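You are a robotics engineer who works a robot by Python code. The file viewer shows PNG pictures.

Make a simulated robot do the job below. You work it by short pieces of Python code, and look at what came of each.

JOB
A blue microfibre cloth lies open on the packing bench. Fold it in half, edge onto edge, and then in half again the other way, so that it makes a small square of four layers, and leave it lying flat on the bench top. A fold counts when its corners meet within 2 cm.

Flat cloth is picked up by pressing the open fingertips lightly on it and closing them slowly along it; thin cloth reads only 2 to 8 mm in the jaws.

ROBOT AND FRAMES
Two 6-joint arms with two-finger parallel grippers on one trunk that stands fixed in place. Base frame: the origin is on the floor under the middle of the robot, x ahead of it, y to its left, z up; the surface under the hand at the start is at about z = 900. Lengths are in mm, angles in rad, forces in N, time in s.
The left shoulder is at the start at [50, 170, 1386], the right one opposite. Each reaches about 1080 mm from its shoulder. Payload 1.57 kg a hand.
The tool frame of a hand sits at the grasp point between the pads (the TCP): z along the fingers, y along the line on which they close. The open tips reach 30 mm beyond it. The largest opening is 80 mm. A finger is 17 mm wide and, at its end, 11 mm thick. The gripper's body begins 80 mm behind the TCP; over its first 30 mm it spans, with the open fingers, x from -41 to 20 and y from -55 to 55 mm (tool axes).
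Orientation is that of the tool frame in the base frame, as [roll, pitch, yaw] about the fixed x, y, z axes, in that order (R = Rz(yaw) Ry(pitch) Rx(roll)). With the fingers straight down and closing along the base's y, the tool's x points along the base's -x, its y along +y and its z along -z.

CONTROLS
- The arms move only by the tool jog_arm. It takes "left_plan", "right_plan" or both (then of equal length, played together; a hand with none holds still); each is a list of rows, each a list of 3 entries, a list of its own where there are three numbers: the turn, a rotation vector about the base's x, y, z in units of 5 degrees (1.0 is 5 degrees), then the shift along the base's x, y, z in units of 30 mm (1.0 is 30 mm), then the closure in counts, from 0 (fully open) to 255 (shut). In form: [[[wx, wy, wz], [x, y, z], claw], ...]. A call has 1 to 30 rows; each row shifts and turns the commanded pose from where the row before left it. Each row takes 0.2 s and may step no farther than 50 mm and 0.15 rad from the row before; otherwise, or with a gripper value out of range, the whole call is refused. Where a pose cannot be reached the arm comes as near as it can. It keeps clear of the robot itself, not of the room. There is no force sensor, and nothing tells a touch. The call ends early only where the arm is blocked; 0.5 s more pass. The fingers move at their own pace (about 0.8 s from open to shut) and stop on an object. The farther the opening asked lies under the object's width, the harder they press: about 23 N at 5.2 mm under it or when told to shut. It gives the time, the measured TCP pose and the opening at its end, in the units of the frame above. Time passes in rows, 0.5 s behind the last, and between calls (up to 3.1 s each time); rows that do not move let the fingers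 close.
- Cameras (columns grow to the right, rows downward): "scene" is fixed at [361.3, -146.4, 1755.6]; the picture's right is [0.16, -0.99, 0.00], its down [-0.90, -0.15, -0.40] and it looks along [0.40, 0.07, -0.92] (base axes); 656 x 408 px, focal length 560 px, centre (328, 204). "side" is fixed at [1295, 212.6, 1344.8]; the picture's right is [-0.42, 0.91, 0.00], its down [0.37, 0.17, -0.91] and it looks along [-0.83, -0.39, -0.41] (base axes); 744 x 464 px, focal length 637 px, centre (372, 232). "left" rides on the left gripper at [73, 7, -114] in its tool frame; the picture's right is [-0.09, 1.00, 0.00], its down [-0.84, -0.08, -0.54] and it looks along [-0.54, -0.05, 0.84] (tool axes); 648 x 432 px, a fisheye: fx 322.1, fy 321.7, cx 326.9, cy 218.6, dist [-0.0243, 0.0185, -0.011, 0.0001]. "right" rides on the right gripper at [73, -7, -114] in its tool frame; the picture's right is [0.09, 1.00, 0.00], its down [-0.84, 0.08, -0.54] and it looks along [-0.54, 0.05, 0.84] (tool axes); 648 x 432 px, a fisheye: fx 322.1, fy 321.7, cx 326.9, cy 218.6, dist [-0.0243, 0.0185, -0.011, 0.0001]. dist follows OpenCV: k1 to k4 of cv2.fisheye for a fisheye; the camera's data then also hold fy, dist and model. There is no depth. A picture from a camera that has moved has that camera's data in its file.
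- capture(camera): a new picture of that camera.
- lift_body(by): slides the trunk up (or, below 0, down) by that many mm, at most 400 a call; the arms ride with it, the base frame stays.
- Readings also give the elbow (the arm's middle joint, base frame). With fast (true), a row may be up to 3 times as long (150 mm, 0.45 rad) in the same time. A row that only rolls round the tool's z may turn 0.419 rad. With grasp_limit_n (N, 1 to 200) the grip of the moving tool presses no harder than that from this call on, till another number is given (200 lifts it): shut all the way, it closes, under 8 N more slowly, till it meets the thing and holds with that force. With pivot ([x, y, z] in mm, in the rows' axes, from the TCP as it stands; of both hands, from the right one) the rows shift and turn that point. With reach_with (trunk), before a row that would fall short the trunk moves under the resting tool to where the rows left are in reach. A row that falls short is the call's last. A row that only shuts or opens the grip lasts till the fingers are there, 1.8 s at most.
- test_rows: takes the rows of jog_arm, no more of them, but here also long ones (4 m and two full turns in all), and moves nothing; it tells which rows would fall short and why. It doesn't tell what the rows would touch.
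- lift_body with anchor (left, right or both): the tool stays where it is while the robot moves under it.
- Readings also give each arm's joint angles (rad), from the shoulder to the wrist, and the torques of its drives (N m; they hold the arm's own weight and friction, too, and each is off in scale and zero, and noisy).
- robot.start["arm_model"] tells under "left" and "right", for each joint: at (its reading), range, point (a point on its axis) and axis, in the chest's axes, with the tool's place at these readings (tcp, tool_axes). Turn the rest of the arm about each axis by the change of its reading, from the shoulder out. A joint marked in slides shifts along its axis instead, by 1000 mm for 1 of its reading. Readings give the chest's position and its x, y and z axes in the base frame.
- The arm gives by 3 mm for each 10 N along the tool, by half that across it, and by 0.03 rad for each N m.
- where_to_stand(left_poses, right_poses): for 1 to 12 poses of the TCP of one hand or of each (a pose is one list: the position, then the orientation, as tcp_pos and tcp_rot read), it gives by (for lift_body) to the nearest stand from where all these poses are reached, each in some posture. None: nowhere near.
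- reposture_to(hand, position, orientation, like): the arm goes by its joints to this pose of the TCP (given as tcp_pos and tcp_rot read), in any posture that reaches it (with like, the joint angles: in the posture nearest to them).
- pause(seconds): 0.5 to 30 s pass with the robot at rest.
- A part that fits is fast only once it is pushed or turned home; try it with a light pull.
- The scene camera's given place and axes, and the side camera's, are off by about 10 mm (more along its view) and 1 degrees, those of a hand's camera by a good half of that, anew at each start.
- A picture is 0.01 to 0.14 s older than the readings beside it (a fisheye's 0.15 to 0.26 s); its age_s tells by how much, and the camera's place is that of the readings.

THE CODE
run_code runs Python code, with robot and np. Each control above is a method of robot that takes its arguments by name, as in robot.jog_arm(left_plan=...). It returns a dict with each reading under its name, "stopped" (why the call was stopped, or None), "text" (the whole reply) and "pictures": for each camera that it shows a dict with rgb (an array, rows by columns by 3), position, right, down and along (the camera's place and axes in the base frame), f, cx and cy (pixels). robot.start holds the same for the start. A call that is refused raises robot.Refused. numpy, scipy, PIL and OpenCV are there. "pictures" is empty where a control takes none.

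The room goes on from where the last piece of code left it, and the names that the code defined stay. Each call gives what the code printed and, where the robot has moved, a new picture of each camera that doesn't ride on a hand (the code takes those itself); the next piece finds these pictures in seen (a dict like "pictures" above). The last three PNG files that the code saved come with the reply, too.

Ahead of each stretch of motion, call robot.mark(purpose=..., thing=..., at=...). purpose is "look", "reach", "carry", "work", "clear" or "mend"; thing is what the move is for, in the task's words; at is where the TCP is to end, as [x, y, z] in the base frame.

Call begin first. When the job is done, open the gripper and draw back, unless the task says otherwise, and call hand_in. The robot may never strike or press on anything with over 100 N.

Request:
begin()

```text
The code runs in /workdir/runs/start0.
t: 0.0
left_tcp_pos: [793.2, 169.0, 1164.3]
left_tcp_rot: [3.141, -0.003, -3.139]
left_opening: 79.8
left_joint angles: [0.0, 0.0, 0.147, 0.195, 0.0, -1.571, 0.0]
left_joint torques: [0.01, -0.03, -0.26, -0.07, 0.0, -0.02, 0.0]
left_elbow: [690.4, 170.2, 1386.1]
right_tcp_pos: [698.6, -364.0, 1164.0]
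right_tcp_rot: [-3.141, -0.001, -3.141]
right_opening: 80.0
right_joint angles: [0.29, 0.0, 0.115, 0.159, 0.0, -1.571, -0.29]
right_joint torques: [0.09, -0.05, -0.28, -0.18, -0.01, -0.01, -0.01]
right_elbow: [600.7, -335.0, 1387.0]
trunk travel left (down, up): [-891.0, 79.0]
chest position: [2.4, -1.3, 1384.5]
chest axes: [[1.0, 0.0, -0.0016], [0.0, 1.0, 0.0003], [0.0016, -0.0003, 1.0]]
at 0 s; pictures: scene, side
```

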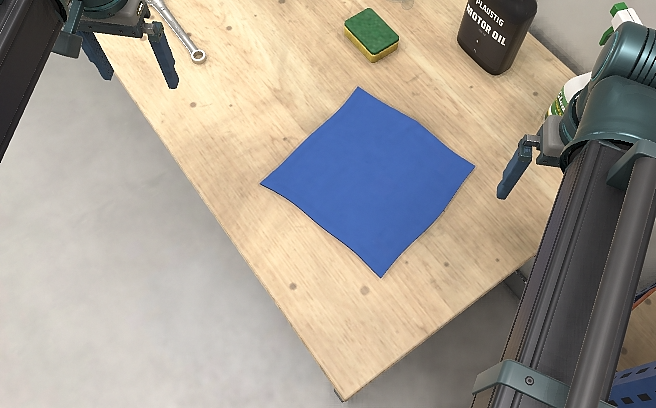

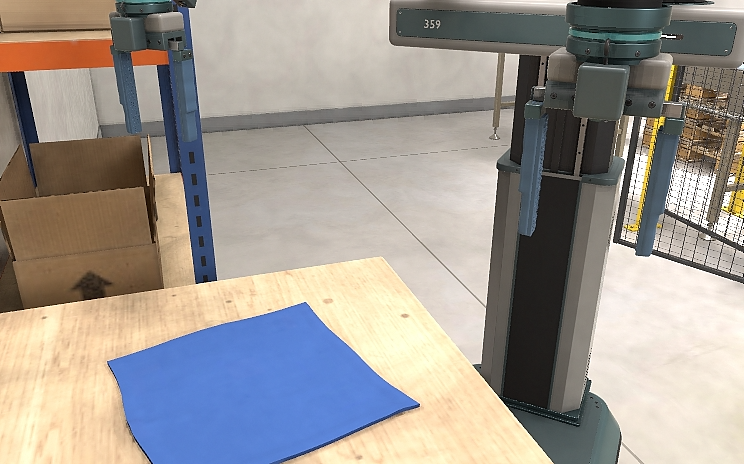

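```python
import numpy as np, cv2, json
from PIL import Image
print(robot.start.keys())
print(json.dumps(robot.start['arm_model'],default=lambda o:np.array(o).tolist()))
P={}
for c in ['scene','side','left','right']:
    r=robot.capture(camera=c)
    P[c]=r['pictures'][c]
    print(c,{k:v for k,v in P[c].items() if k!='rgb'})
def save(p,name,s=2):
    im=Image.fromarray(p['rgb'] if isinstance(p,dict) else p)
    im.resize((im.width*s,im.height*s),Image.LANCZOS).save(name)
save(P['scene'],'scene.png');save(P['left'],'left.png');save(P['right'],'right.png')
```

```text
dict_keys(['stopped', 'text', 't', 'left_tcp_pos', 'left_tcp_rot', 'left_opening', 'left_joint angles', 'left_joint torques', 'left_elbow', 'right_tcp_pos', 'right_tcp_rot', 'right_opening', 'right_joint angles', 'right_joint torques', 'right_elbow', 'trunk travel left (down, up)', 'chest position', 'chest axes', 'pictures', 'arm_model'])
{"left": {"at": [0.0, 0.0, 0.14608, 0.19548, 0.0, -1.5701, 0.0], "range": [[-1.8675, 1.8675], [0.0, 0.0], [0.0, 0.24435], [0.0, 0.24435], [-2.86234, 2.86234], [-2.00713, 2.00713], [-3.00197, 3.00197]], "point": [[47.9, 170.4, -109.3], [47.7, 170.4, 0.7], [473.9, 170.4, 1.4], [689.4, 170.4, 1.8], [689.4, 170.4, 1.8], [789.4, 170.4, 2.0], [789.6, 170.4, -63.0]], "axis": [[-0.0016, 0.0003, 1.0], [0.0, 0.0, 0.0], [1.0, 0.0, 0.0016], [1.0, 0.0, 0.0016], [-1.0, 0.0, -0.0016], [0.0, -1.0, 0.0002], [-0.0023, 0.0002, 1.0]], "slides": [false, false, true, true, false, false, false], "tcp": [789.9, 170.4, -218.0], "tool_axes": [[-1.0, 0.0, -0.0023], [0.0, 1.0, -0.0002], [0.0023, -0.0002, -1.0]]}, "right": {"at": [0.29025, 0.00017, 0.11554, 0.15917, 0.00017, -1.57027, -0.29025], "range": [[-1.8675, 1.8675], [0.0, 0.0], [0.0, 0.24435], [0.0, 0.24435], [-2.86234, 2.86234], [-2.00713, 2.00713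], [-3.00197, 3.00197]], "point": [[47.9, -169.6, -109.2], [47.7, -169.6, 0.8], [426.8, -282.8, 1.5], [598.4, -334.1, 1.8], [598.4, -334.1, 1.8], [694.2, -362.7, 2.0], [694.4, -362.8, -63.0]], "axis": [[0.0016, -0.0003, -1.0], [0.0, 0.0, 0.0], [0.9582, -0.2863, 0.0017], [0.9582, -0.2863, 0.0017], [0.9582, -0.2863, 0.0017], [-0.2863, -0.9581, -0.0003], [0.0022, -0.0004, -1.0]], "slides": [false, false, true, true, false, false, false], "tcp": [694.7, -362.8, -218.0], "tool_axes": [[-1.0, 0.0, -0.0022], [0.0, 1.0, -0.0004], [0.0022, -0.0004, -1.0]]}}
scene {'position': array([ 361.3, -146.4, 1755.6]), 'right': array([ 0.1637, -0.9865,  0.    ]), 'down': array([-0.9031, -0.1498, -0.4023]), 'along': array([ 0.3969,  0.0658, -0.9155]), 'f': 560.5, 'cx': 328.0, 'cy': 204.0, 'age_s': 0.048}
side {'position': array([1295. ,  212.6, 1344.8]), 'right': array([-0.4237,  0.9058,  0.    ]), 'down': array([ 0.3688,  0.1725, -0.9134]), 'along': array([-0.8273, -0.387 , -0.4071]), 'f': 637.4, 'cx': 372.0, 'cy': 232.0, 'age_s': 0.048}
left {'position': array([ 720.9,  176.1, 1278. ]), 'right': array([9.360e-02, 9.957e-01, 4.000e-04]), 'down': array([ 0.8379, -0.079 ,  0.5402]), 'along': array([ 0.5379, -0.0503, -0.8415]), 'f': 322.1, 'cx': 326.9, 'cy': 218.6, 'fy': 321.7, 'dist': array([-0.0243,  0.0185, -0.011 ,  0.0001]), 'model': 'fisheye', 'age_s': 0.187}
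right {'position': array([ 625.4, -369.5, 1277.3]), 'right': array([-0.0912,  0.9959, -0.    ]), 'down': array([0.8374, 0.0767, 0.5412]), 'along': array([ 0.5389,  0.0493, -0.8409]), 'f': 322.1, 'cx': 326.9, 'cy': 218.6, 'fy': 321.7, 'dist': array([-0.0243,  0.0185, -0.011 ,  0.0001]), 'model': 'fisheye', 'age_s': 0.178}
at 0 s; pictures: scene.png, left.png, right.png
```

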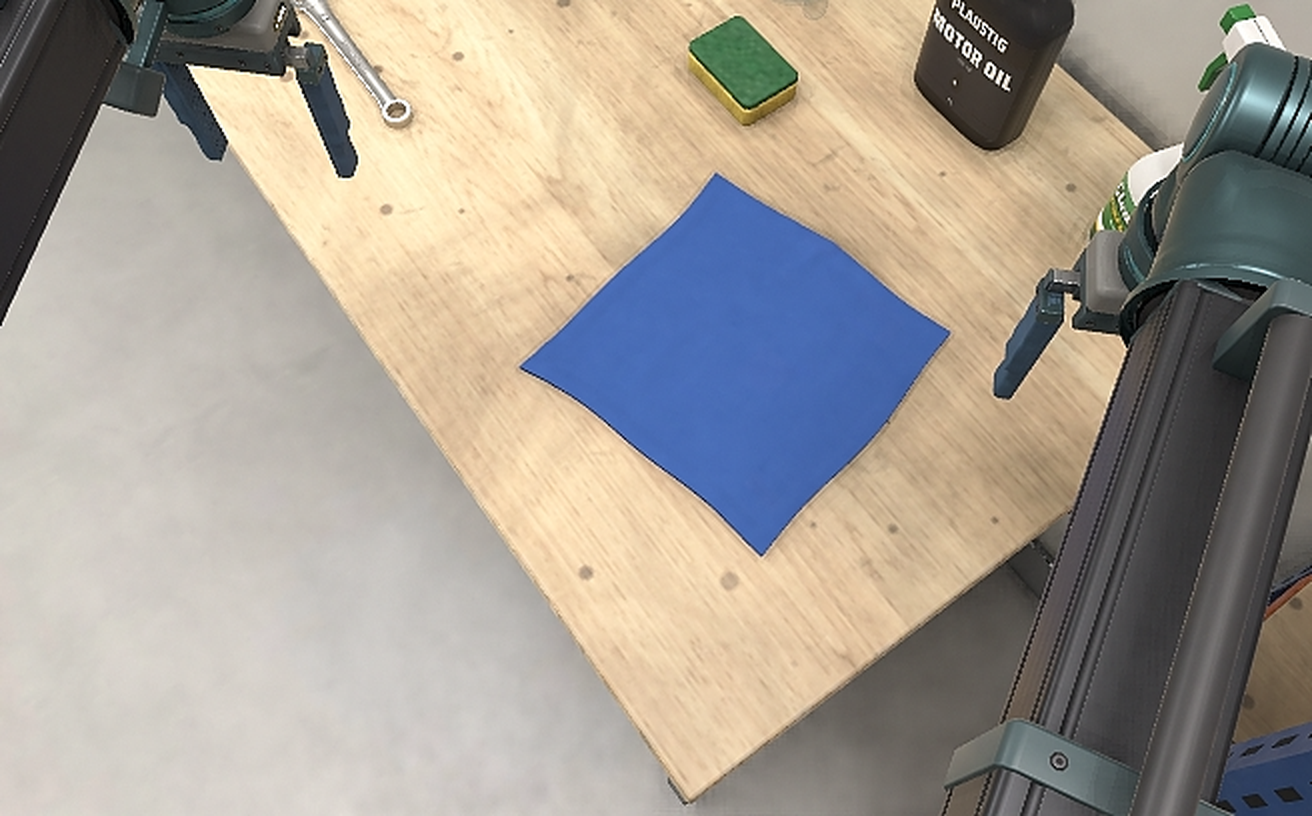

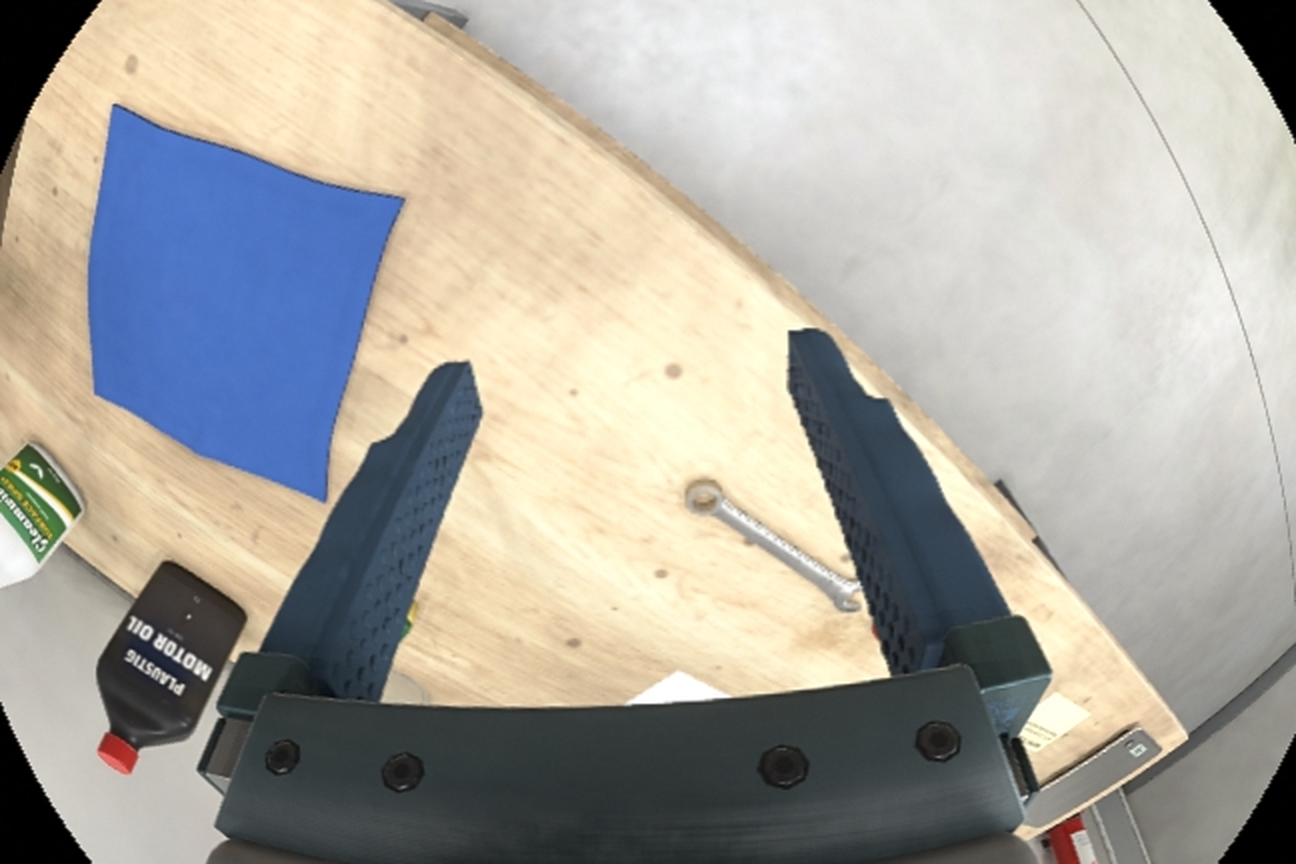

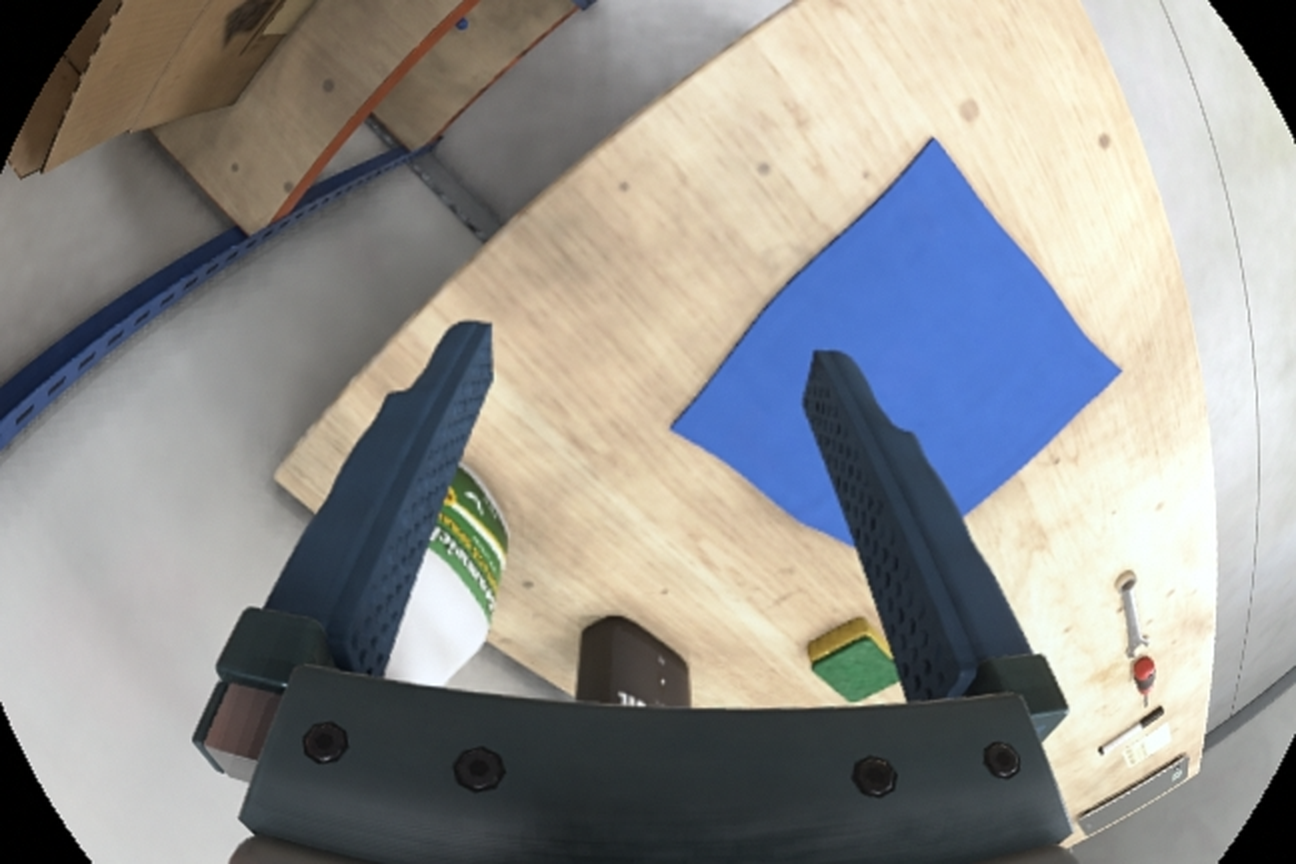

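```python
from scipy.spatial.transform import Rotation as Rot
from scipy.optimize import least_squares
def ray(p,u,v):
    if p.get('model')=='fisheye':
        x=(u-p['cx'])/p['f']; y=(v-p['cy'])/p['fy']
        td=np.hypot(x,y); th=td; k=p['dist']
        for i in range(20):
            th=td/(1+k[0]*th**2+k[1]*th**4+k[2]*th**6+k[3]*th**8)
        d=np.array([x/max(td,1e-9)*np.sin(th),y/max(td,1e-9)*np.sin(th),np.cos(th)])
    else:
        d=np.array([(u-p['cx'])/p['f'],(v-p['cy'])/p['f'],1.]); d/=np.linalg.norm(d)
    w=d[0]*np.array(p['right'])+d[1]*np.array(p['down'])+d[2]*np.array(p['along'])
    return np.array(p['position'],float), w/np.linalg.norm(w)
def proj(p,X):
    X=np.atleast_2d(X)-np.array(p['position'])
    c=X@np.array([p['right'],p['down'],p['along']]).T
    if p.get('model')=='fisheye':
        r=np.hypot(c[:,0],c[:,1]); th=np.arctan2(r,c[:,2]); k=p['dist']
        td=th*(1+k[0]*th**2+k[1]*th**4+k[2]*th**6+k[3]*th**8)
        return np.c_[p['cx']+p['f']*td*c[:,0]/r,p['cy']+p['fy']*td*c[:,1]/r]
    return np.c_[p['cx']+p['f']*c[:,0]/c[:,2],p['cy']+p['f']*c[:,1]/c[:,2]]
def onz(p,u,v,z=900):
    o,d=ray(p,u,v); return o+d*(z-o[2])/d[2]
def tri(obs):
    A=np.zeros((3,3));b=np.zeros(3);rs=[]
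    for p,u,v in obs:
        o,d=ray(p,u,v);M=np.eye(3)-np.outer(d,d);A+=M;b+=M@o;rs.append((o,M))
    X=np.linalg.solve(A,b)
    return X,[round(float(np.linalg.norm(M@(X-o))),1) for o,M in rs]
np.set_printoptions(precision=1,suppress=True)
# corners: N (near), L (left), F (far), R (right)
pix={'N':dict(scene=(381,277.5),side=(306,302),left=(57.5,51.5),right=(466.5,68.5)),
'L':dict(scene=(260,184),side=(420,404.5),left=(202.5,99),right=(561,185.5)),
'F':dict(scene=(358,86.5),left=(163,250.5)),
'R':dict(scene=(475,166.5),side=(107,361.5),left=(47.5,196.5),right=(335.5,214))}
for k,o in pix.items():
    print(k,tri([(P[c],*uv) for c,uv in o.items()]))
    for c,uv in o.items(): print('   ',c,onz(P[c],*uv))
for plan in ([[[0,0,0],[0,0,-1],0]]*8,):
    print(robot.test_rows(left_plan=plan,right_plan=plan)['text'])
    print(robot.test_rows(left_plan=plan)['text'])
```

```text
N (array([ 634. , -196.9,  896.9]), [14.3, 2.9, 11.6, 2.9])
    scene [ 621.1 -188.   900. ]
    side [ 643.7 -192.3  900. ]
    left [ 639.6 -207.5  900. ]
    right [ 636.7 -199.   900. ]
L (array([767.5,  26. , 894.3]), [17.5, 3.5, 12.0, 4.4])
    scene [749.9  34.8 900. ]
    side [778.7  27.6 900. ]
    left [774.1  17.7 900. ]
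    right [770.   20.9 900. ]
F (array([ 970.5, -101.3,  922.3]), [10.3, 10.3])
    scene [ 973.8 -100.7  900. ]
    left [ 999.8 -123.5  900. ]
R (array([ 857.5, -333.6,  900.3]), [16.0, 4.7, 11.6, 2.8])
    scene [ 843.  -322.5  900. ]
    side [ 862.6 -334.2  900. ]
    left [ 866.6 -351.3  900. ]
    right [ 858.6 -336.2  900. ]
left hand would fall short: row 1, 2, 3, 4, 5, 6, 7, 8 (row 1: the arm can't take that pose from this posture; short by 30.0 mm and 0.0 rad; no clear posture reaches the last pose from here; with reach_with the robot looks for a place from which the rows are in reach)
right hand would fall short: row 1, 2, 3, 4, 5, 6, 7, 8 (row 1: the arm can't take that pose from this posture; short by 30.0 mm and 0.0 rad; no clear posture reaches the last pose from here; with reach_with the robot looks for a place from which the rows are in reach)
left hand would fall short: row 1, 2, 3, 4, 5, 6, 7, 8 (row 1: the arm can't take that pose from this posture; short by 30.0 mm and 0.0 rad; no clear posture reaches the last pose from here; with reach_with the robot looks for a place from which the rows are in reach)
at 0 s; pictures: scene, side
```

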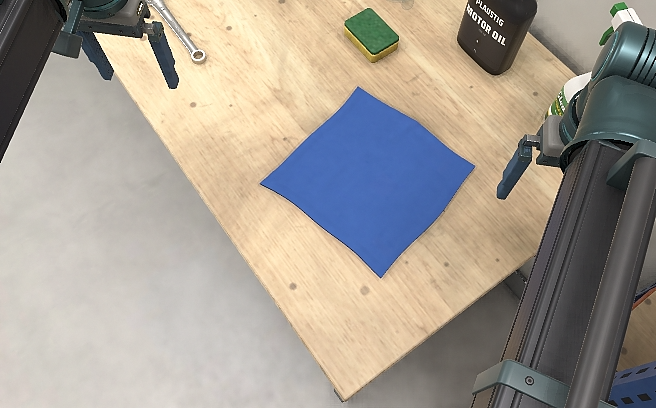

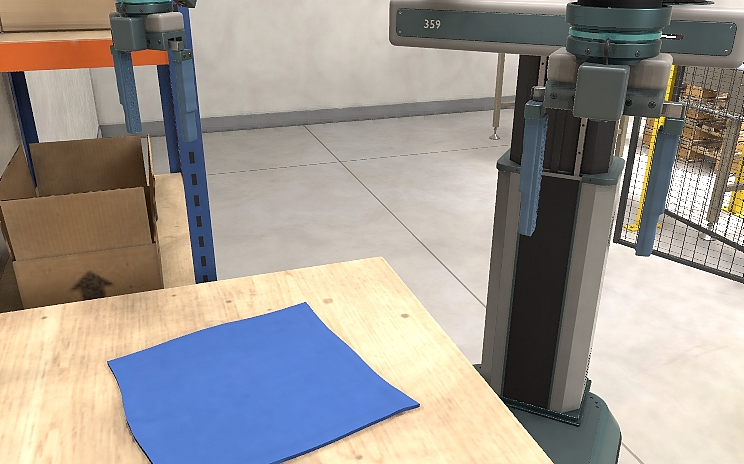

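```python
def crop(p,box,name,s=5):
    im=Image.fromarray(p['rgb']).crop(box); im.resize((im.width*s,im.height*s),Image.BICUBIC).save(name)
crop(P['side'],(90,285,440,464),'a.png',4)
crop(P['side'],(480,0,744,280),'b.png',4)
def topview(p,x0=450,x1=1150,y0=-550,y1=250,z=900,s=1.5):
    xs=np.arange(x1,x0,-1/s); ys=np.arange(y1,y0,-1/s)
    X,Y=np.meshgrid(xs,ys,indexing='ij')
    uv=proj(p,np.c_[X.ravel(),Y.ravel(),np.full(X.size,z)]).astype(np.float32)
    return cv2.remap(p['rgb'],uv[:,0].reshape(X.shape),uv[:,1].reshape(X.shape),cv2.INTER_CUBIC)
Image.fromarray(topview(P['scene'])).save('c.png')
for pl in ([[[0,0,0],[0,0,0.2],0]],[[[0,0,0],[0,0,-0.1],0]],[[[0,-4,0],[0,0,220*(1-np.cos(np.radians(20)))/30],0]],[[[0,-4,0],[0,0,0],0]]):
    print(robot.test_rows(left_plan=pl))
print(robot.where_to_stand(left_poses=[[780,0,930,np.pi,0,np.pi]]))
```

```text
{'stopped': None, 'text': "left hand would fall short: row 1 (row 1: the arm can't take that pose from this posture; short by 6.0 mm and 0.0 rad; no clear posture reaches the last pose from here; it does with the tool turned by [-0.262, 0.0, 0.0] rad about the base axes; with reach_with the robot looks for a place from which the rows are in reach)", 'left hand would fall short': "row 1 (row 1: the arm can't take that pose from this posture; short by 6.0 mm and 0.0 rad; no clear posture reaches the last pose from here; it does with the tool turned by [-0.262, 0.0, 0.0] rad about the base axes; with reach_with the robot looks for a place from which the rows are in reach)", 'pictures': {}}
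{'stopped': None, 'text': 'every row is in reach', 'every row is in reach': '', 'pictures': {}}
{'stopped': None, 'text': "left hand would fall short: row 1 (row 1: the arm can't take that pose from this posture; short by 13.0 mm and 0.279 rad; another posture of the arm reaches the last pose; with reach_with the robot looks for a place from which the rows are in reach)", 'left hand would fall short': "row 1 (row 1: the arm can't take that pose from this posture; short by 13.0 mm and 0.279 rad; another posture of the arm reaches the last pose; with reach_with the robot looks for a place from which the rows are in reach)", 'pictures': {}}
{'stopped': None, 'text': "left hand would fall short: row 1 (row 1: the arm can't take that pose from this posture; short by 1.0 mm and 0.244 rad; no clear posture reaches the last pose from here; it does with the tool turned by [0.0, 0.262, 0.0] rad about the base axes; with reach_with the robot looks for a place from which the rows are in reach)", 'left hand would fall short': "row 1 (row 1: the arm can't take that pose from this posture; short by 1.0 mm and 0.244 rad; no clear posture reaches the last pose from here; it does with the tool turned by [0.0, 0.262, 0.0] rad about the base axes; with reach_with the robot looks for a place from which the rows are in reach)", 'pictures': {}}
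{'stopped': None, 'text': 'by: None', 'by': None, 'pictures': {}}
at 0 s; pictures: scene, side, a.png, b.png, c.png
```

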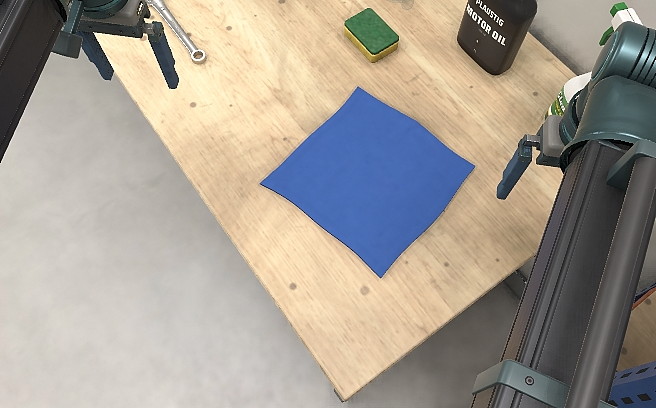

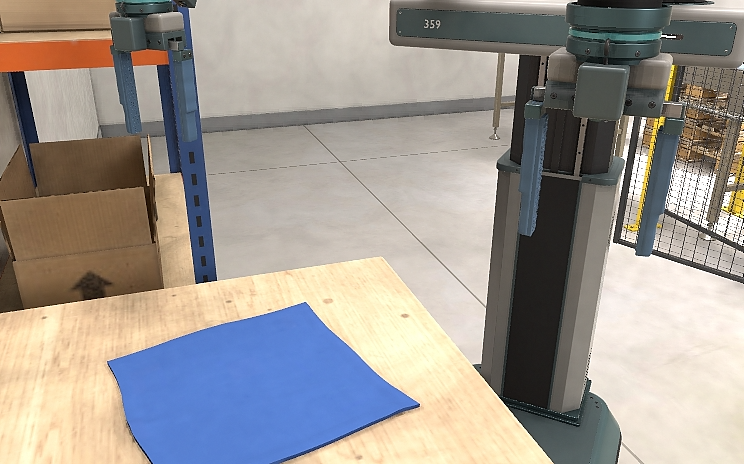

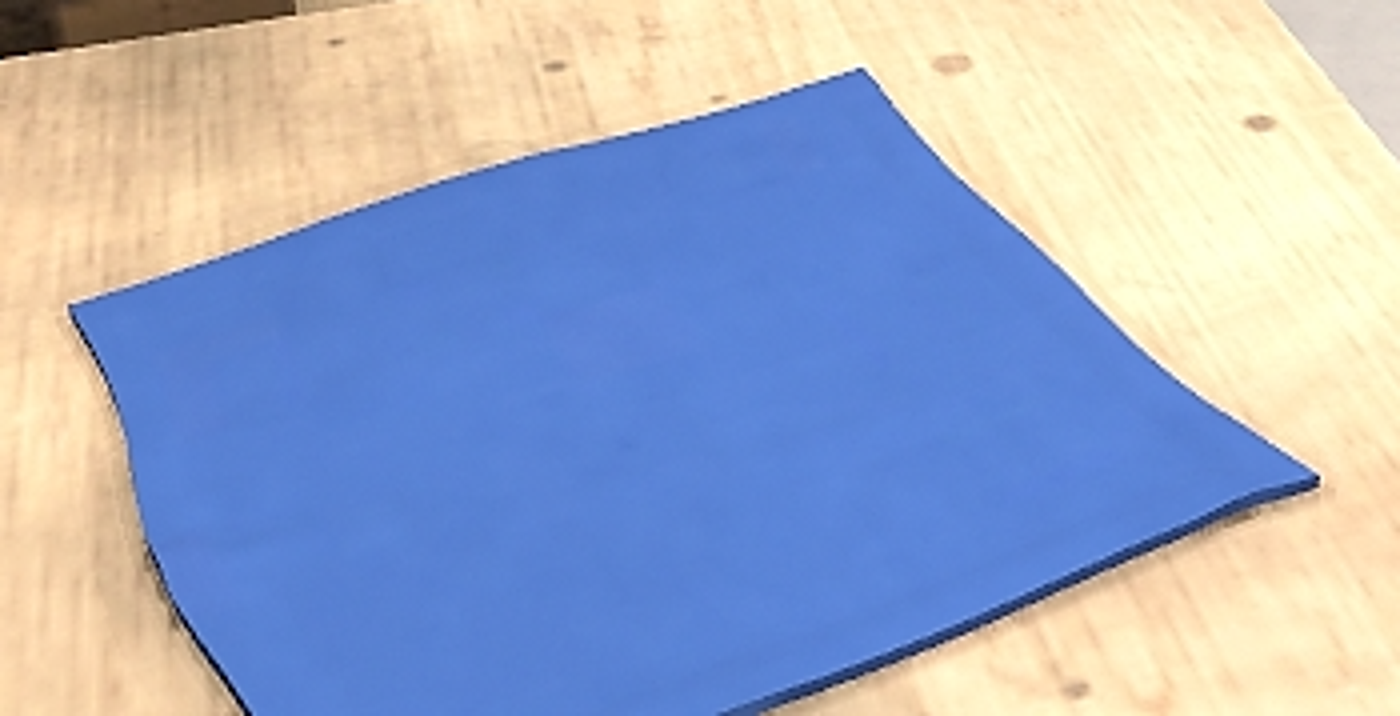

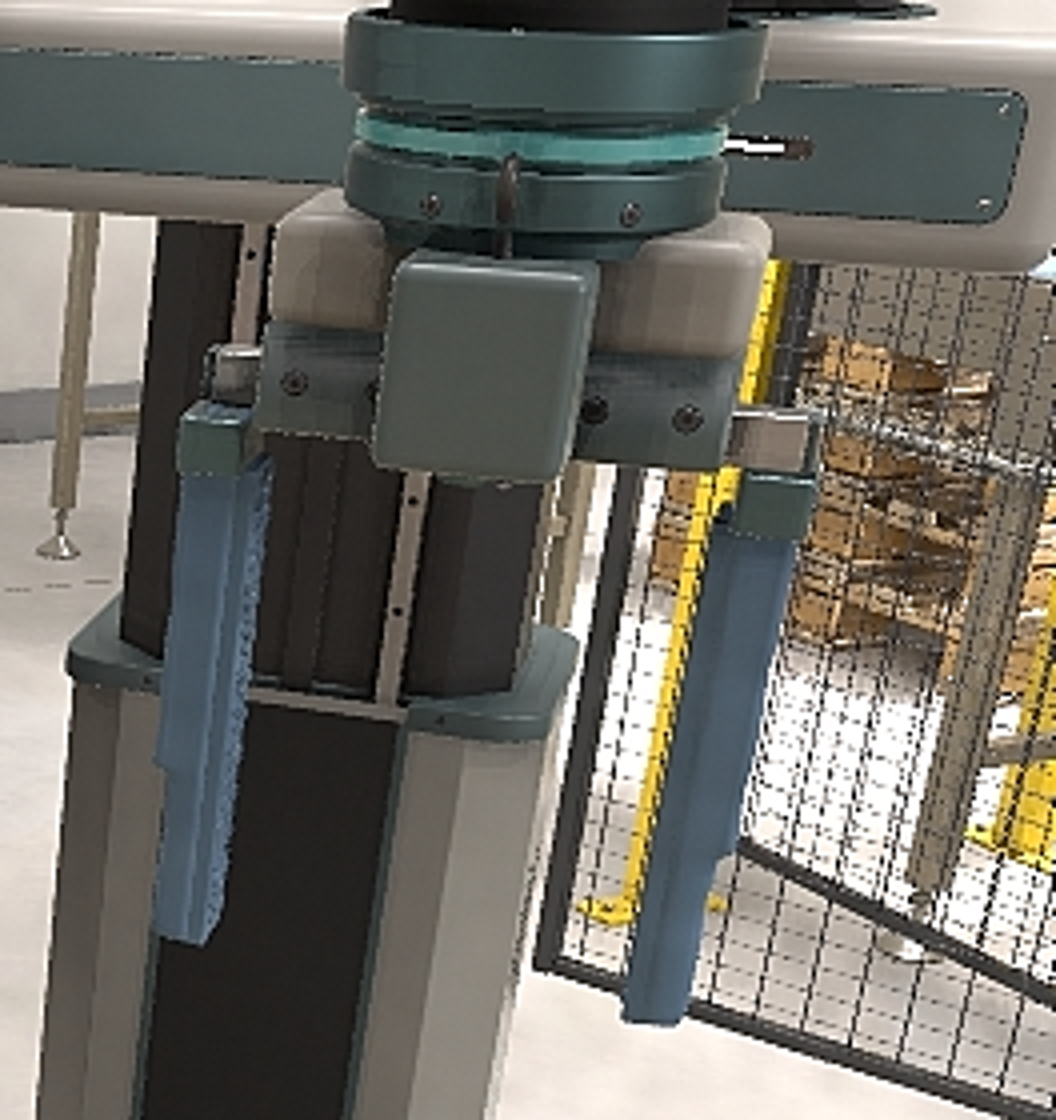

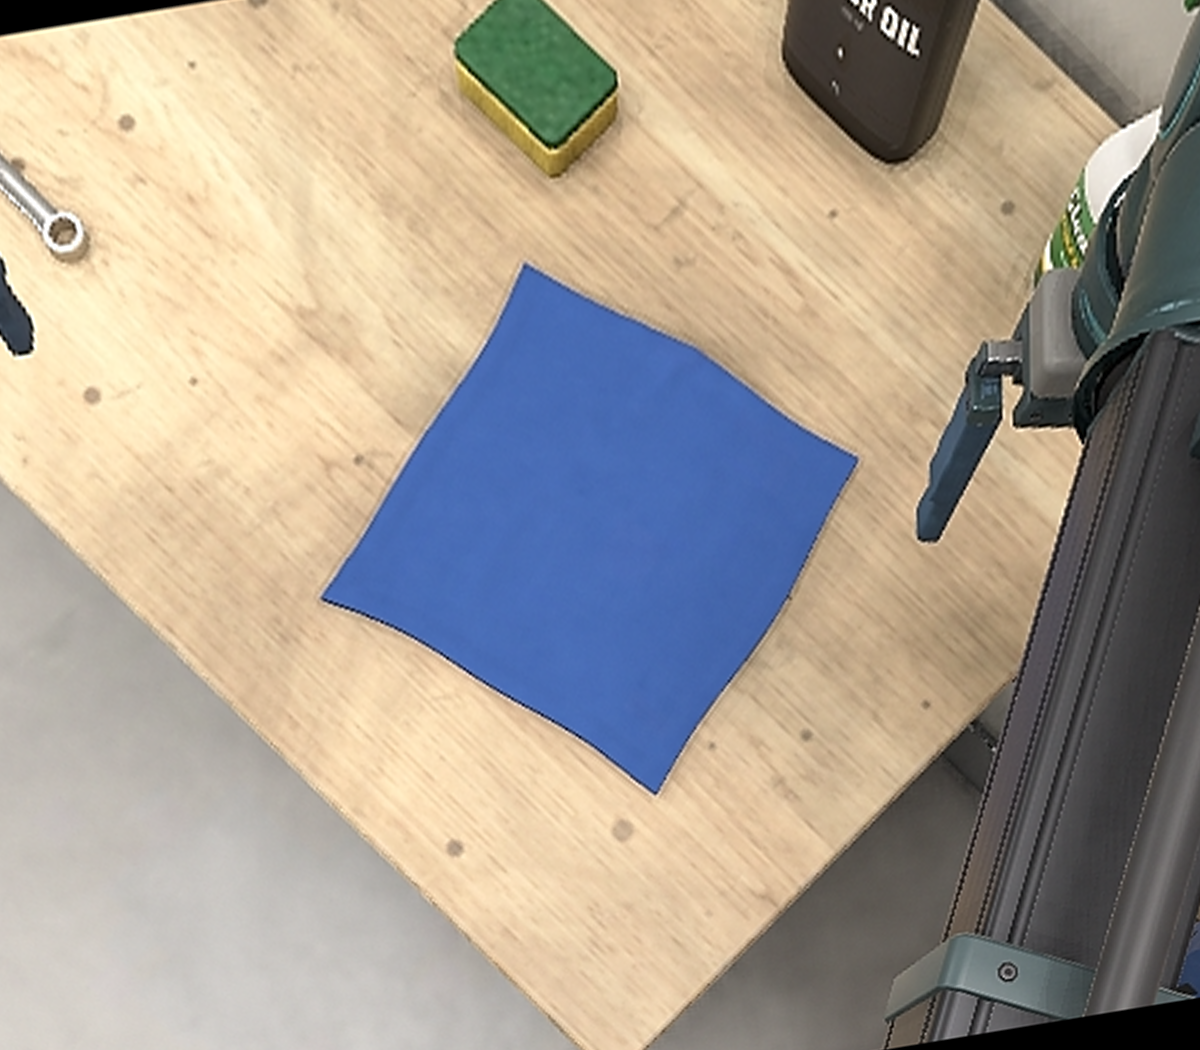

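```python
S0=robot.start
def pose(r,h): return np.array(r[h+'_tcp_pos'],float),Rot.from_euler('xyz',r[h+'_tcp_rot']).as_matrix()
SHOTS=[]
def addshot(c,p,r):
    d=dict(p); d['cam']=c
    if c in('left','right'): d['tcp'],d['R']=pose(r,c)
    SHOTS.append(d); return d
for c in P: addshot(c,P[c],S0)
CAMS=['scene','side','left','right']
COR={c:np.zeros(6) for c in CAMS}; ZT=900.
def fix(p,cor=None):
    cor=COR if cor is None else cor
    q=dict(p); k=cor[p['cam']]
    A=np.array([p['right'],p['down'],p['along']],float).T
    U,_,Vt=np.linalg.svd(A);A=U@Vt
    q['position']=np.array(p['position'])+A@k[:3]
    B=A@Rot.from_rotvec(k[3:]).as_matrix()
    q['right'],q['down'],q['along']=B.T
    return q
X0,X1,Y0,Y1=450,1200,-560,330
def tv(p):
    im=topview(fix(p),X0,X1,Y0,Y1,ZT,1.0)
    f=im.astype(float)
    m=(f[...,0]>f[...,2]+14)&(f[...,0]>120)&(f[...,0]>=f[...,1])
    m=cv2.morphologyEx(m.astype(np.uint8),cv2.MORPH_CLOSE,np.ones((9,9)))
    m=cv2.erode(m,np.ones((9,9)))
    g=np.log(f[...,1]+f[...,2]+5).astype(np.float32)
    g=cv2.GaussianBlur(g,(0,0),1.5)-cv2.GaussianBlur(g,(0,0),6)
    return g,m
def match(ia,ib,w=22,sr=30,step=22,thr=0.7):
    ga,ma=tv(SHOTS[ia]);gb,mb=tv(SHOTS[ib]);out=[]
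    H,W=ga.shape
    for i in range(w+sr,H-w-sr,step):
        for j in range(w+sr,W-w-sr,step):
            if ma[i-w:i+w+1,j-w:j+w+1].mean()<0.99 or not mb[i,j]: continue
            res=cv2.matchTemplate(gb[i-w-sr:i+w+sr+1,j-w-sr:j+w+sr+1],ga[i-w:i+w+1,j-w:j+w+1],cv2.TM_CCOEFF_NORMED)
            a,b=np.unravel_index(res.argmax(),res.shape)
            if res[a,b]<thr or min(a,b)==0 or max(a,b)==2*sr: continue
            if mb[i+a-sr-w:i+a-sr+w+1,j+b-sr-w:j+b-sr+w+1].mean()<0.99: continue
            n=res[a-1:a+2,b-1:b+2]
            Hh=np.array([[n[0,1]+n[2,1]-2*n[1,1],(n[2,2]+n[0,0]-n[0,2]-n[2,0])/4],[0,n[1,0]+n[1,2]-2*n[1,1]]]);Hh[1,0]=Hh[0,1]
            if np.linalg.eigvalsh(-Hh)[0]<0.012: continue
            d=-np.linalg.solve(Hh,[(n[2,1]-n[0,1])/2,(n[1,2]-n[1,0])/2])
            Xa=[X1-i,Y1-j,ZT];Xb=[X1-(i+a-sr+d[0]),Y1-(j+b-sr+d[1]),ZT]
            out.append(np.r_[proj(fix(SHOTS[ia]),Xa)[0],proj(fix(SHOTS[ib]),Xb)[0]])
    return np.array(out)
def rays(p,uv):
    uv=np.atleast_2d(uv).astype(float)
    if p.get('model')=='fisheye':
        x=(uv[:,0]-p['cx'])/p['f']; y=(uv[:,1]-p['cy'])/p['fy']
        td=np.hypot(x,y)+1e-12; th=td; k=p['dist']
        for i in range(10): th=td/(1+k[0]*th**2+k[1]*th**4+k[2]*th**6+k[3]*th**8)
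        d=np.c_[x/td*np.sin(th),y/td*np.sin(th),np.cos(th)]
    else:
        d=np.c_[(uv[:,0]-p['cx'])/p['f'],(uv[:,1]-p['cy'])/p['f'],np.ones(len(uv))]; d/=np.linalg.norm(d,axis=1)[:,None]
    return d@np.array([p['right'],p['down'],p['along']])
def onzs(p,uv,z):
    d=rays(p,uv);o=np.array(p['position']);return o+d*((z-o[2])/d[:,2])[:,None]
M={}; EXTRA=[]
def ba():
    global COR,ZT
    def un(x): return {c:x[6*i:6*i+6] for i,c in enumerate(CAMS)},x[24]
    def f(x,parts=False):
        cor,z=un(x);r=[]
        for (a,b),m in M.items():
            if len(m): r.append(((onzs(fix(SHOTS[a],cor),m[:,:2],z)-onzs(fix(SHOTS[b],cor),m[:,2:],z))[:,:2]/1.0).ravel())
        for (a,uv,X,s) in EXTRA:
            r.append((proj(fix(SHOTS[a],cor),X)[0]-uv)/s)
        if parts: return r
        pr=[]
        for c in CAMS:
            s=1 if c in('scene','side') else 0.55
            pr+=list(cor[c]/(s*np.array([7,7,12,.012,.012,.012])))
        pr.append((z-900)/8)
        return np.r_[np.concatenate(r),pr]
    x=np.r_[np.concatenate([COR[c] for c in CAMS]),ZT]
    s=least_squares(f,x,loss='soft_l1',x_scale=np.r_[([1]*3+[.002]*3)*4,1])
    COR,ZT=un(s.x)
    print('ZT',round(ZT,2),'+-',np.sqrt(np.linalg.inv(s.jac.T@s.jac)[24,24]).round(2),[round(float(np.median(abs(r))),2) for r in f(s.x,True)])
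    for c in CAMS: print(c,COR[c][:3],np.degrees(COR[c][3:]).round(2).tolist())
for it,sr in enumerate((35,8,5)):
    for pr in [(0,1),(0,2),(0,3),(1,3),(1,2),(2,3)]:
        M[pr]=match(*pr,sr=sr,thr=0.65)
    print({k:len(v) for k,v in M.items()}); ba()
for k,o in pix.items():
    print(k,tri([(fix(SHOTS[CAMS.index(c)]),*uv) for c,uv in o.items()]))
```

```text
{(0, 1): 89, (0, 2): 226, (0, 3): 152, (1, 3): 87, (1, 2): 76, (2, 3): 143}
ZT 904.15 +- 4.77 [0.12, 0.11, 0.14, 0.09, 0.14, 0.16]
scene [  7.  -10.4  17.8] [0.52, 0.42, 0.53]
side [ 2.7 -4.9 12.3] [0.22, -0.29, -0.44]
left [-1.7 -0.6  0.5] [0.11, 0.51, 0.41]
right [ 3.4 -0.4  2.5] [-0.71, 0.62, 0.24]
{(0, 1): 88, (0, 2): 220, (0, 3): 153, (1, 3): 92, (1, 2): 67, (2, 3): 124}
ZT 901.84 +- 4.16 [0.06, 0.09, 0.1, 0.06, 0.08, 0.09]
scene [ 7.1 -9.5 12.5] [0.52, 0.43, 0.56]
side [ 2.2 -3.9  7.2] [0.23, -0.25, -0.44]
left [ 0.  -0.3 -0.2] [0.1, 0.51, 0.43]
right [ 1.1 -1.   1.3] [-0.71, 0.6, 0.27]
{(0, 1): 99, (0, 2): 228, (0, 3): 164, (1, 3): 96, (1, 2): 75, (2, 3): 127}
ZT 902.16 +- 4.2 [0.05, 0.1, 0.12, 0.06, 0.09, 0.1]
scene [ 7.2 -9.5 13.4] [0.53, 0.42, 0.56]
side [ 2.4 -3.9  8.1] [0.24, -0.27, -0.43]
left [-0.2 -0.2 -0.2] [0.12, 0.51, 0.44]
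right [ 1.4 -1.1  1.5] [-0.72, 0.6, 0.27]
N (array([ 640. , -195.2,  905.2]), [1.2, 1.1, 1.1, 0.3])
L (array([771.8,  24.2, 905.7]), [2.3, 0.5, 0.8, 1.6])
F (array([ 993.2, -114.1,  903.5]), [0.1, 0.1])
R (array([ 859.7, -331.2,  905.9]), [1.3, 0.5, 0.9, 0.9])
at 0 s; pictures: none, as the robot has not moved
```

```python
from scipy import ndimage as ndi
def blue(rgb):
    f=rgb.astype(float); return (f[...,2]-f[...,0])
def contour(p,thr=25,s=4):
    b=cv2.resize(blue(p['rgb']).astype(np.float32),None,fx=s,fy=s,interpolation=cv2.INTER_CUBIC)
    cs,_=cv2.findContours((b>thr).astype(np.uint8),cv2.RETR_EXTERNAL,cv2.CHAIN_APPROX_NONE)
    c=max(cs,key=cv2.contourArea)[:,0,:].astype(float)
    return (c+0.5)/s-0.5
Nn=np.array([640,-195.2]);Ll=np.array([771.8,24.2]);Ff=np.array([993.2,-114.1]);Rr=np.array([859.7,-331.2])
e1=(Ll-Nn+Ff-Rr);e1/=np.linalg.norm(e1);e2=np.array([e1[1],-e1[0]])
print(e1.round(3).tolist(),np.degrees(np.arctan2(e2[1],e2[0])),[np.linalg.norm(a-b).round(1) for a,b in((Nn,Ll),(Ll,Ff),(Ff,Rr),(Rr,Nn),(Nn,Ff),(Ll,Rr))])
img=np.full((1300,1300,3),255,np.uint8)
for i,col in zip(range(4),[(255,0,0),(0,160,0),(0,0,255),(200,0,200)]):
    X=onzs(fix(SHOTS[i]),contour(SHOTS[i]),ZT+3)[:,:2]-Nn
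    a=X@e1;b=X@e2
    for u,v in zip(1170-4*a,1170-4*b):
        if 0<u<1300 and 0<v<1300: cv2.circle(img,(int(u),int(v)),1,col,-1)
for t in range(0,261,20):
    cv2.line(img,(1170-4*t,100),(1170-4*t,1200),(220,220,220),1);cv2.line(img,(100,1170-4*t),(1200,1170-4*t),(220,220,220),1)
Image.fromarray(img).save('a.png')
sc,sd,lf,rt=[fix(s) for s in SHOTS[:4]]
print('oil base',onz(sc,495,75,ZT),onz(sc,458,40,ZT),'sponge',onz(sc,373,62,ZT),onz(sc,398,45,ZT),onz(sc,344,33,ZT))
print('spray base',onz(rt,230,231,ZT),onz(rt,253,262,ZT),onz(lf,16,222,ZT),onz(lf,42,255,ZT))
print('bench corners',onz(sc,345,401,ZT),onz(rt,137,239,ZT),onz(sc,100,55,ZT))
print('rack post',tri([(sd,205,281),(rt,290,2)]))
def rows_tilt(t0,t1,n,ax=(0,-1,0)):
    ts=np.radians(np.linspace(t0,t1,n+1));rows=[]
    for a,b in zip(ts[:-1],ts[1:]):
        rows.append([list(np.array(ax)*np.degrees(b-a)/5),[0,0,220*(np.cos(a)-np.cos(b))/30],0])
    return rows
print(robot.test_rows(left_plan=rows_tilt(0,70,14))['text'])
print(robot.test_rows(left_plan=rows_tilt(0,70,14,(1,0,0)))['text'])
```

```text
[0.519, 0.855] -31.29078368573052 [np.float64(255.9), np.float64(261.0), np.float64(254.9), np.float64(258.4), np.float64(362.4), np.float64(366.1)]
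oil base [1058.5 -360.7  902.2] [1129.9 -288.4  902.2] sponge [1053.3 -134.5  902.2] [1100.3 -176.6  902.2] [1113.2  -71.3  902.2]
spray base [ 904.6 -480.9  902.2] [ 961.7 -448.6  902.2] [ 900.9 -499.2  902.2] [ 989.8 -462.6  902.2]
bench corners [ 451.8 -166.5  902.2] [ 938.  -650.9  902.2] [990.6 373.7 902.2]
rack post (array([ 589.3, -412. ,  863.3]), [0.8, 0.8])
every row is in reach
every row is in reach
at 0 s; pictures: scene, side, a.png
```

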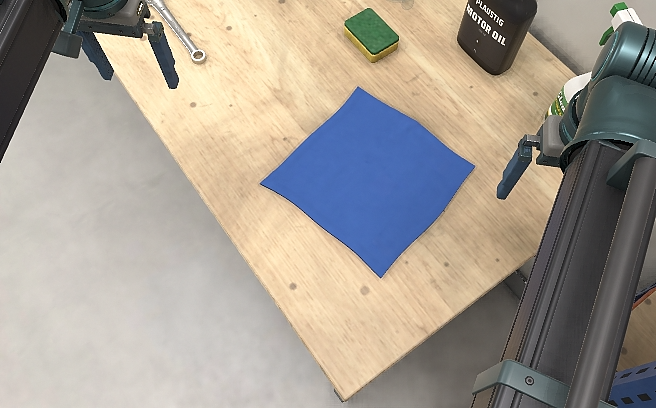

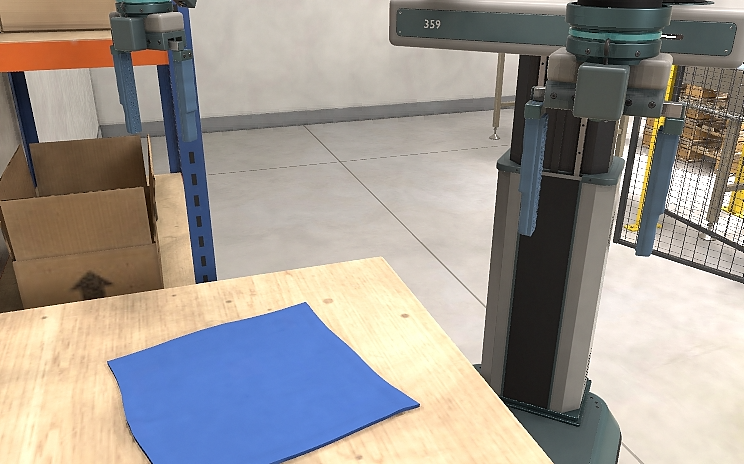

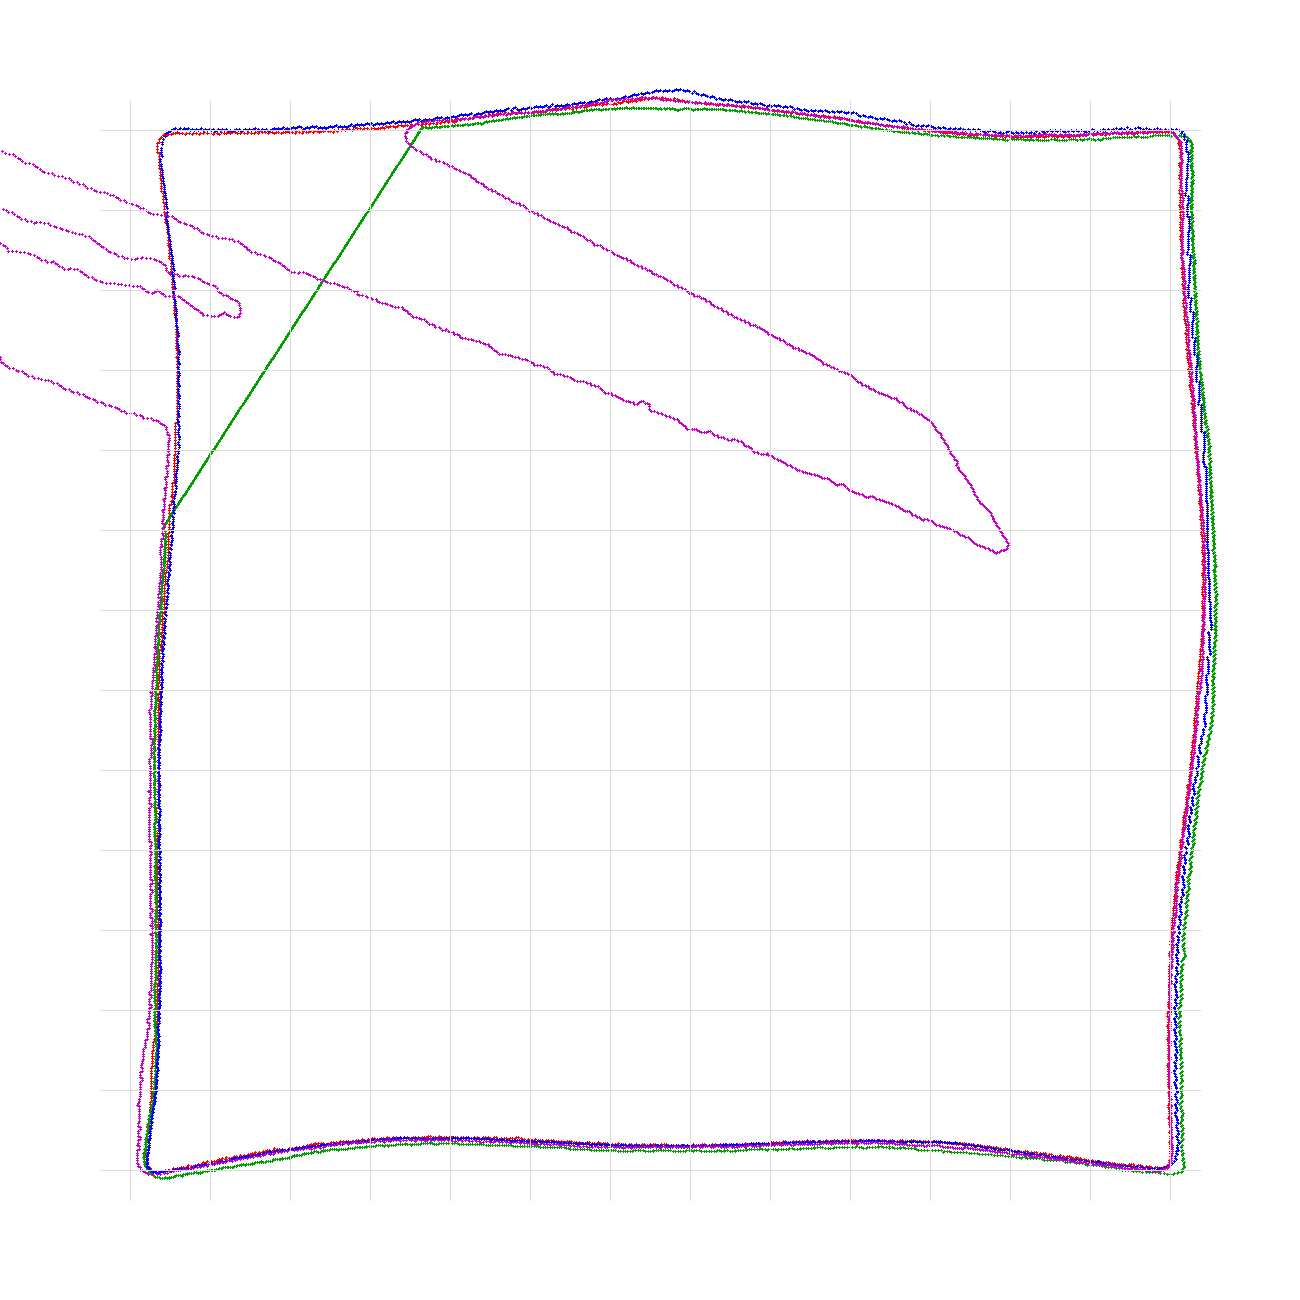

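```python
E1=np.r_[e1,0];E2=np.r_[e2,0];EZ=np.array([0,0,1.]);O=np.r_[Nn,0]
def W(a,b,z=0): return O+a*E1+b*E2+z*EZ
def C(X): X=np.array(X,float)-O; return np.stack([X@E1,X@E2,X[...,2]],-1)
R0=np.diag([-1.,1,-1])
YAW=np.arctan2(e2[1],e2[0])
def ori(t,yaw=None):
    yaw=YAW if yaw is None else yaw
    return Rot.from_euler('z',yaw).as_matrix()@Rot.from_euler('y',-np.radians(t)).as_matrix()@R0
KT=np.array([8.5,0,30.])
def claw(o): return float(np.clip(round(255*(1-o/80)),0,255))
# commanded state: tcp xy, R, opening ; z follows from the tilt
CMD={h:dict(xy=np.array(S0[h+'_tcp_pos'][:2]),R=R0.copy(),o=80.) for h in('left','right')}
def st(K,R,o,kt=None):
    kt=KT if kt is None else kt
    return dict(xy=(np.array(K)-R@kt)[:2],R=R,o=o)
def ease(n):
    s=np.linspace(0,1,n+1)[1:]; return 0.5-0.5*np.cos(np.pi*s)
def lerp(a,b,s):
    rv=Rot.from_matrix(b['R']@a['R'].T).as_rotvec()
    return dict(xy=a['xy']+(b['xy']-a['xy'])*s,R=Rot.from_rotvec(rv*s).as_matrix()@a['R'],o=a['o']+(b['o']-a['o'])*s)
def torows(a,seq):
    rows=[]
    for b in seq:
        rv=np.degrees(Rot.from_matrix(b['R']@a['R'].T).as_rotvec())/5
        d=np.r_[b['xy']-a['xy'],220*(b['R'][2,2]-a['R'][2,2])]/30
        rows.append([rv.tolist(),d.tolist(),claw(b['o'])]);a=b
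    return rows
LAST=S0
def report(r):
    print('t',r['t'],'stopped',r['stopped'],'chest',r['chest position'])
    for h in('left','right'):
        p,R=pose(r,h)
        print(h,'tcp',p,'K(cloth frame)',C(p+R@KT),'tilt %.2f'%np.degrees(np.arccos(-R[2,2])),'y_z %.4f'%R[2,1],'open',r[h+'_opening'],'dz_w %.2f'%(p[2]-220*R[2,2]-r['chest position'][2]),'xy err',p[:2]-CMD[h]['xy'])
        print('    q',r[h+'_joint angles'],'tau',r[h+'_joint torques'])
def go(seqs,test=False,**kw):
    global LAST
    plans={h+'_plan':torows(CMD[h],s) for h,s in seqs.items()}
    t=robot.test_rows(**plans)['text']
    if test or 'every row is in reach' not in t or 'short' in t:
        print('TEST:',t); return None
    r=robot.jog_arm(**plans,**kw)
    for h,s in seqs.items(): CMD[h]=dict(s[-1])
    LAST=r; report(r)
    if r['stopped']: print(r['text'])
    return r
def lift(by):
    global LAST
    r=robot.lift_body(by=float(by)); LAST=r; report(r); return r
T1=23
G={'left':st(W(222,250),ori(T1),42),'right':st(W(28,250),ori(T1),42)}
def seq_to(h,g,n): return [dict(lerp(CMD[h],g,s),o=g['o']) for s in ease(n)]
sq={h:seq_to(h,G[h],14) for h in G}
go(sq,test=True)
# whole fold, as a test only
def chain(h,keys):
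    out=[];a=CMD[h]
    for g,n in keys:
        out+=[lerp(a,g,s) for s in np.linspace(0,1,n+1)[1:]];a=g
    return out
go({h:chain(h,[(G[h],9),(st(W(a,250),ori(T1),0),1),(st(W(a,130),ori(58),0),12),(st(W(a,-5),ori(58),0),4)]) for h,a in(('left',204),('right',46))},test=True)
def azi(p,u,v): o,d=ray(p,u,v);return o[:2],d[:2]
o1,d1=azi(sd,200,230);print([ (o1+d1*t).round() for t in (1000,1200,1400)], onz(sc,630,392,900),onz(sc,630,392,600))
```

```text
TEST: left hand would fall short: row 13 (row 13: joint 2, 3 at its end (1 is at the shoulder); short by 8.0 mm and 0.017 rad; no clear posture reaches the last pose from here; with reach_with the robot looks for a place from which the rows are in reach)
TEST: left hand would fall short: row 9 (row 9: joint 2, 3 at its end (1 is at the shoulder); short by 20.0 mm and 0.035 rad; another posture of the arm reaches the last pose; with reach_with the robot looks for a place from which the rows are in reach)
[array([ 599., -403.]), array([ 461., -526.]), array([ 324., -649.])] [ 526.8 -571.1  900. ] [ 580.  -719.7  600. ]
at 0 s; pictures: scene, side
```

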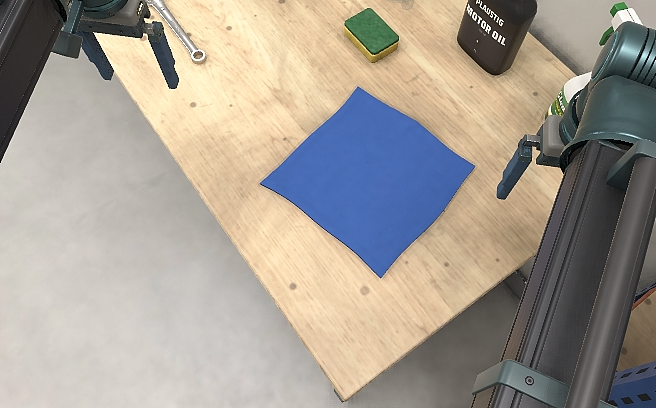

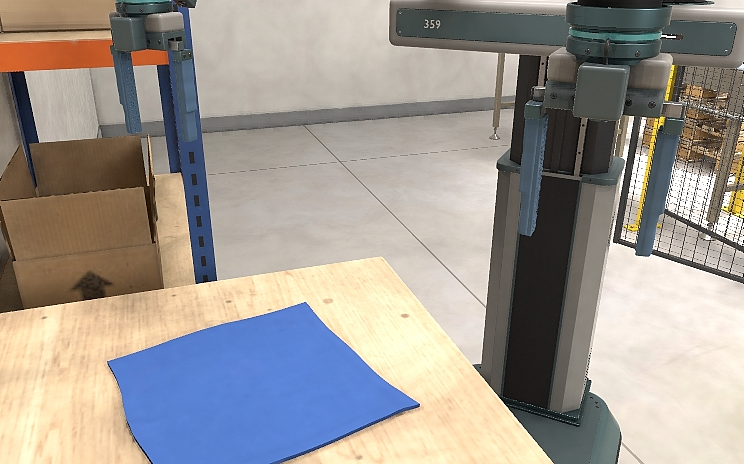

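```python
for d in (90,100,110,115,120,125,130,140):
    print(d,robot.test_rows(left_plan=[[[0,0,0],[d/30/4,0,0],0]]*4)['text'][:140])
for T in (25,26,27,28,29,30):
    G={'left':st(W(222,250),ori(T),42),'right':st(W(28,250),ori(T),42)}
    print(T,end=' ');go({h:seq_to(h,G[h],14) for h in G},test=True)
go({h:chain(h,[(G[h],9),(st(W(a,250),ori(30),0),1),(st(W(a,130),ori(62),0),12),(st(W(a,-5),ori(62),0),4)]) for h,a in(('left',204),('right',46))},test=True)
```

```text
90 every row is in reach
100 every row is in reach
110 every row is in reach
115 every row is in reach
120 every row is in reach
125 every row is in reach
130 every row is in reach
140 left hand would fall short: row 4 (row 4: joint 2, 3 at its end (1 is at the shoulder); short by 10.0 mm and 0.0 rad; no clear posture reach
25 TEST: every row is in reach
26 TEST: every row is in reach
27 TEST: every row is in reach
28 TEST: every row is in reach
29 TEST: every row is in reach
30 TEST: every row is in reach
TEST: every row is in reach
at 0 s; pictures: scene, side
```

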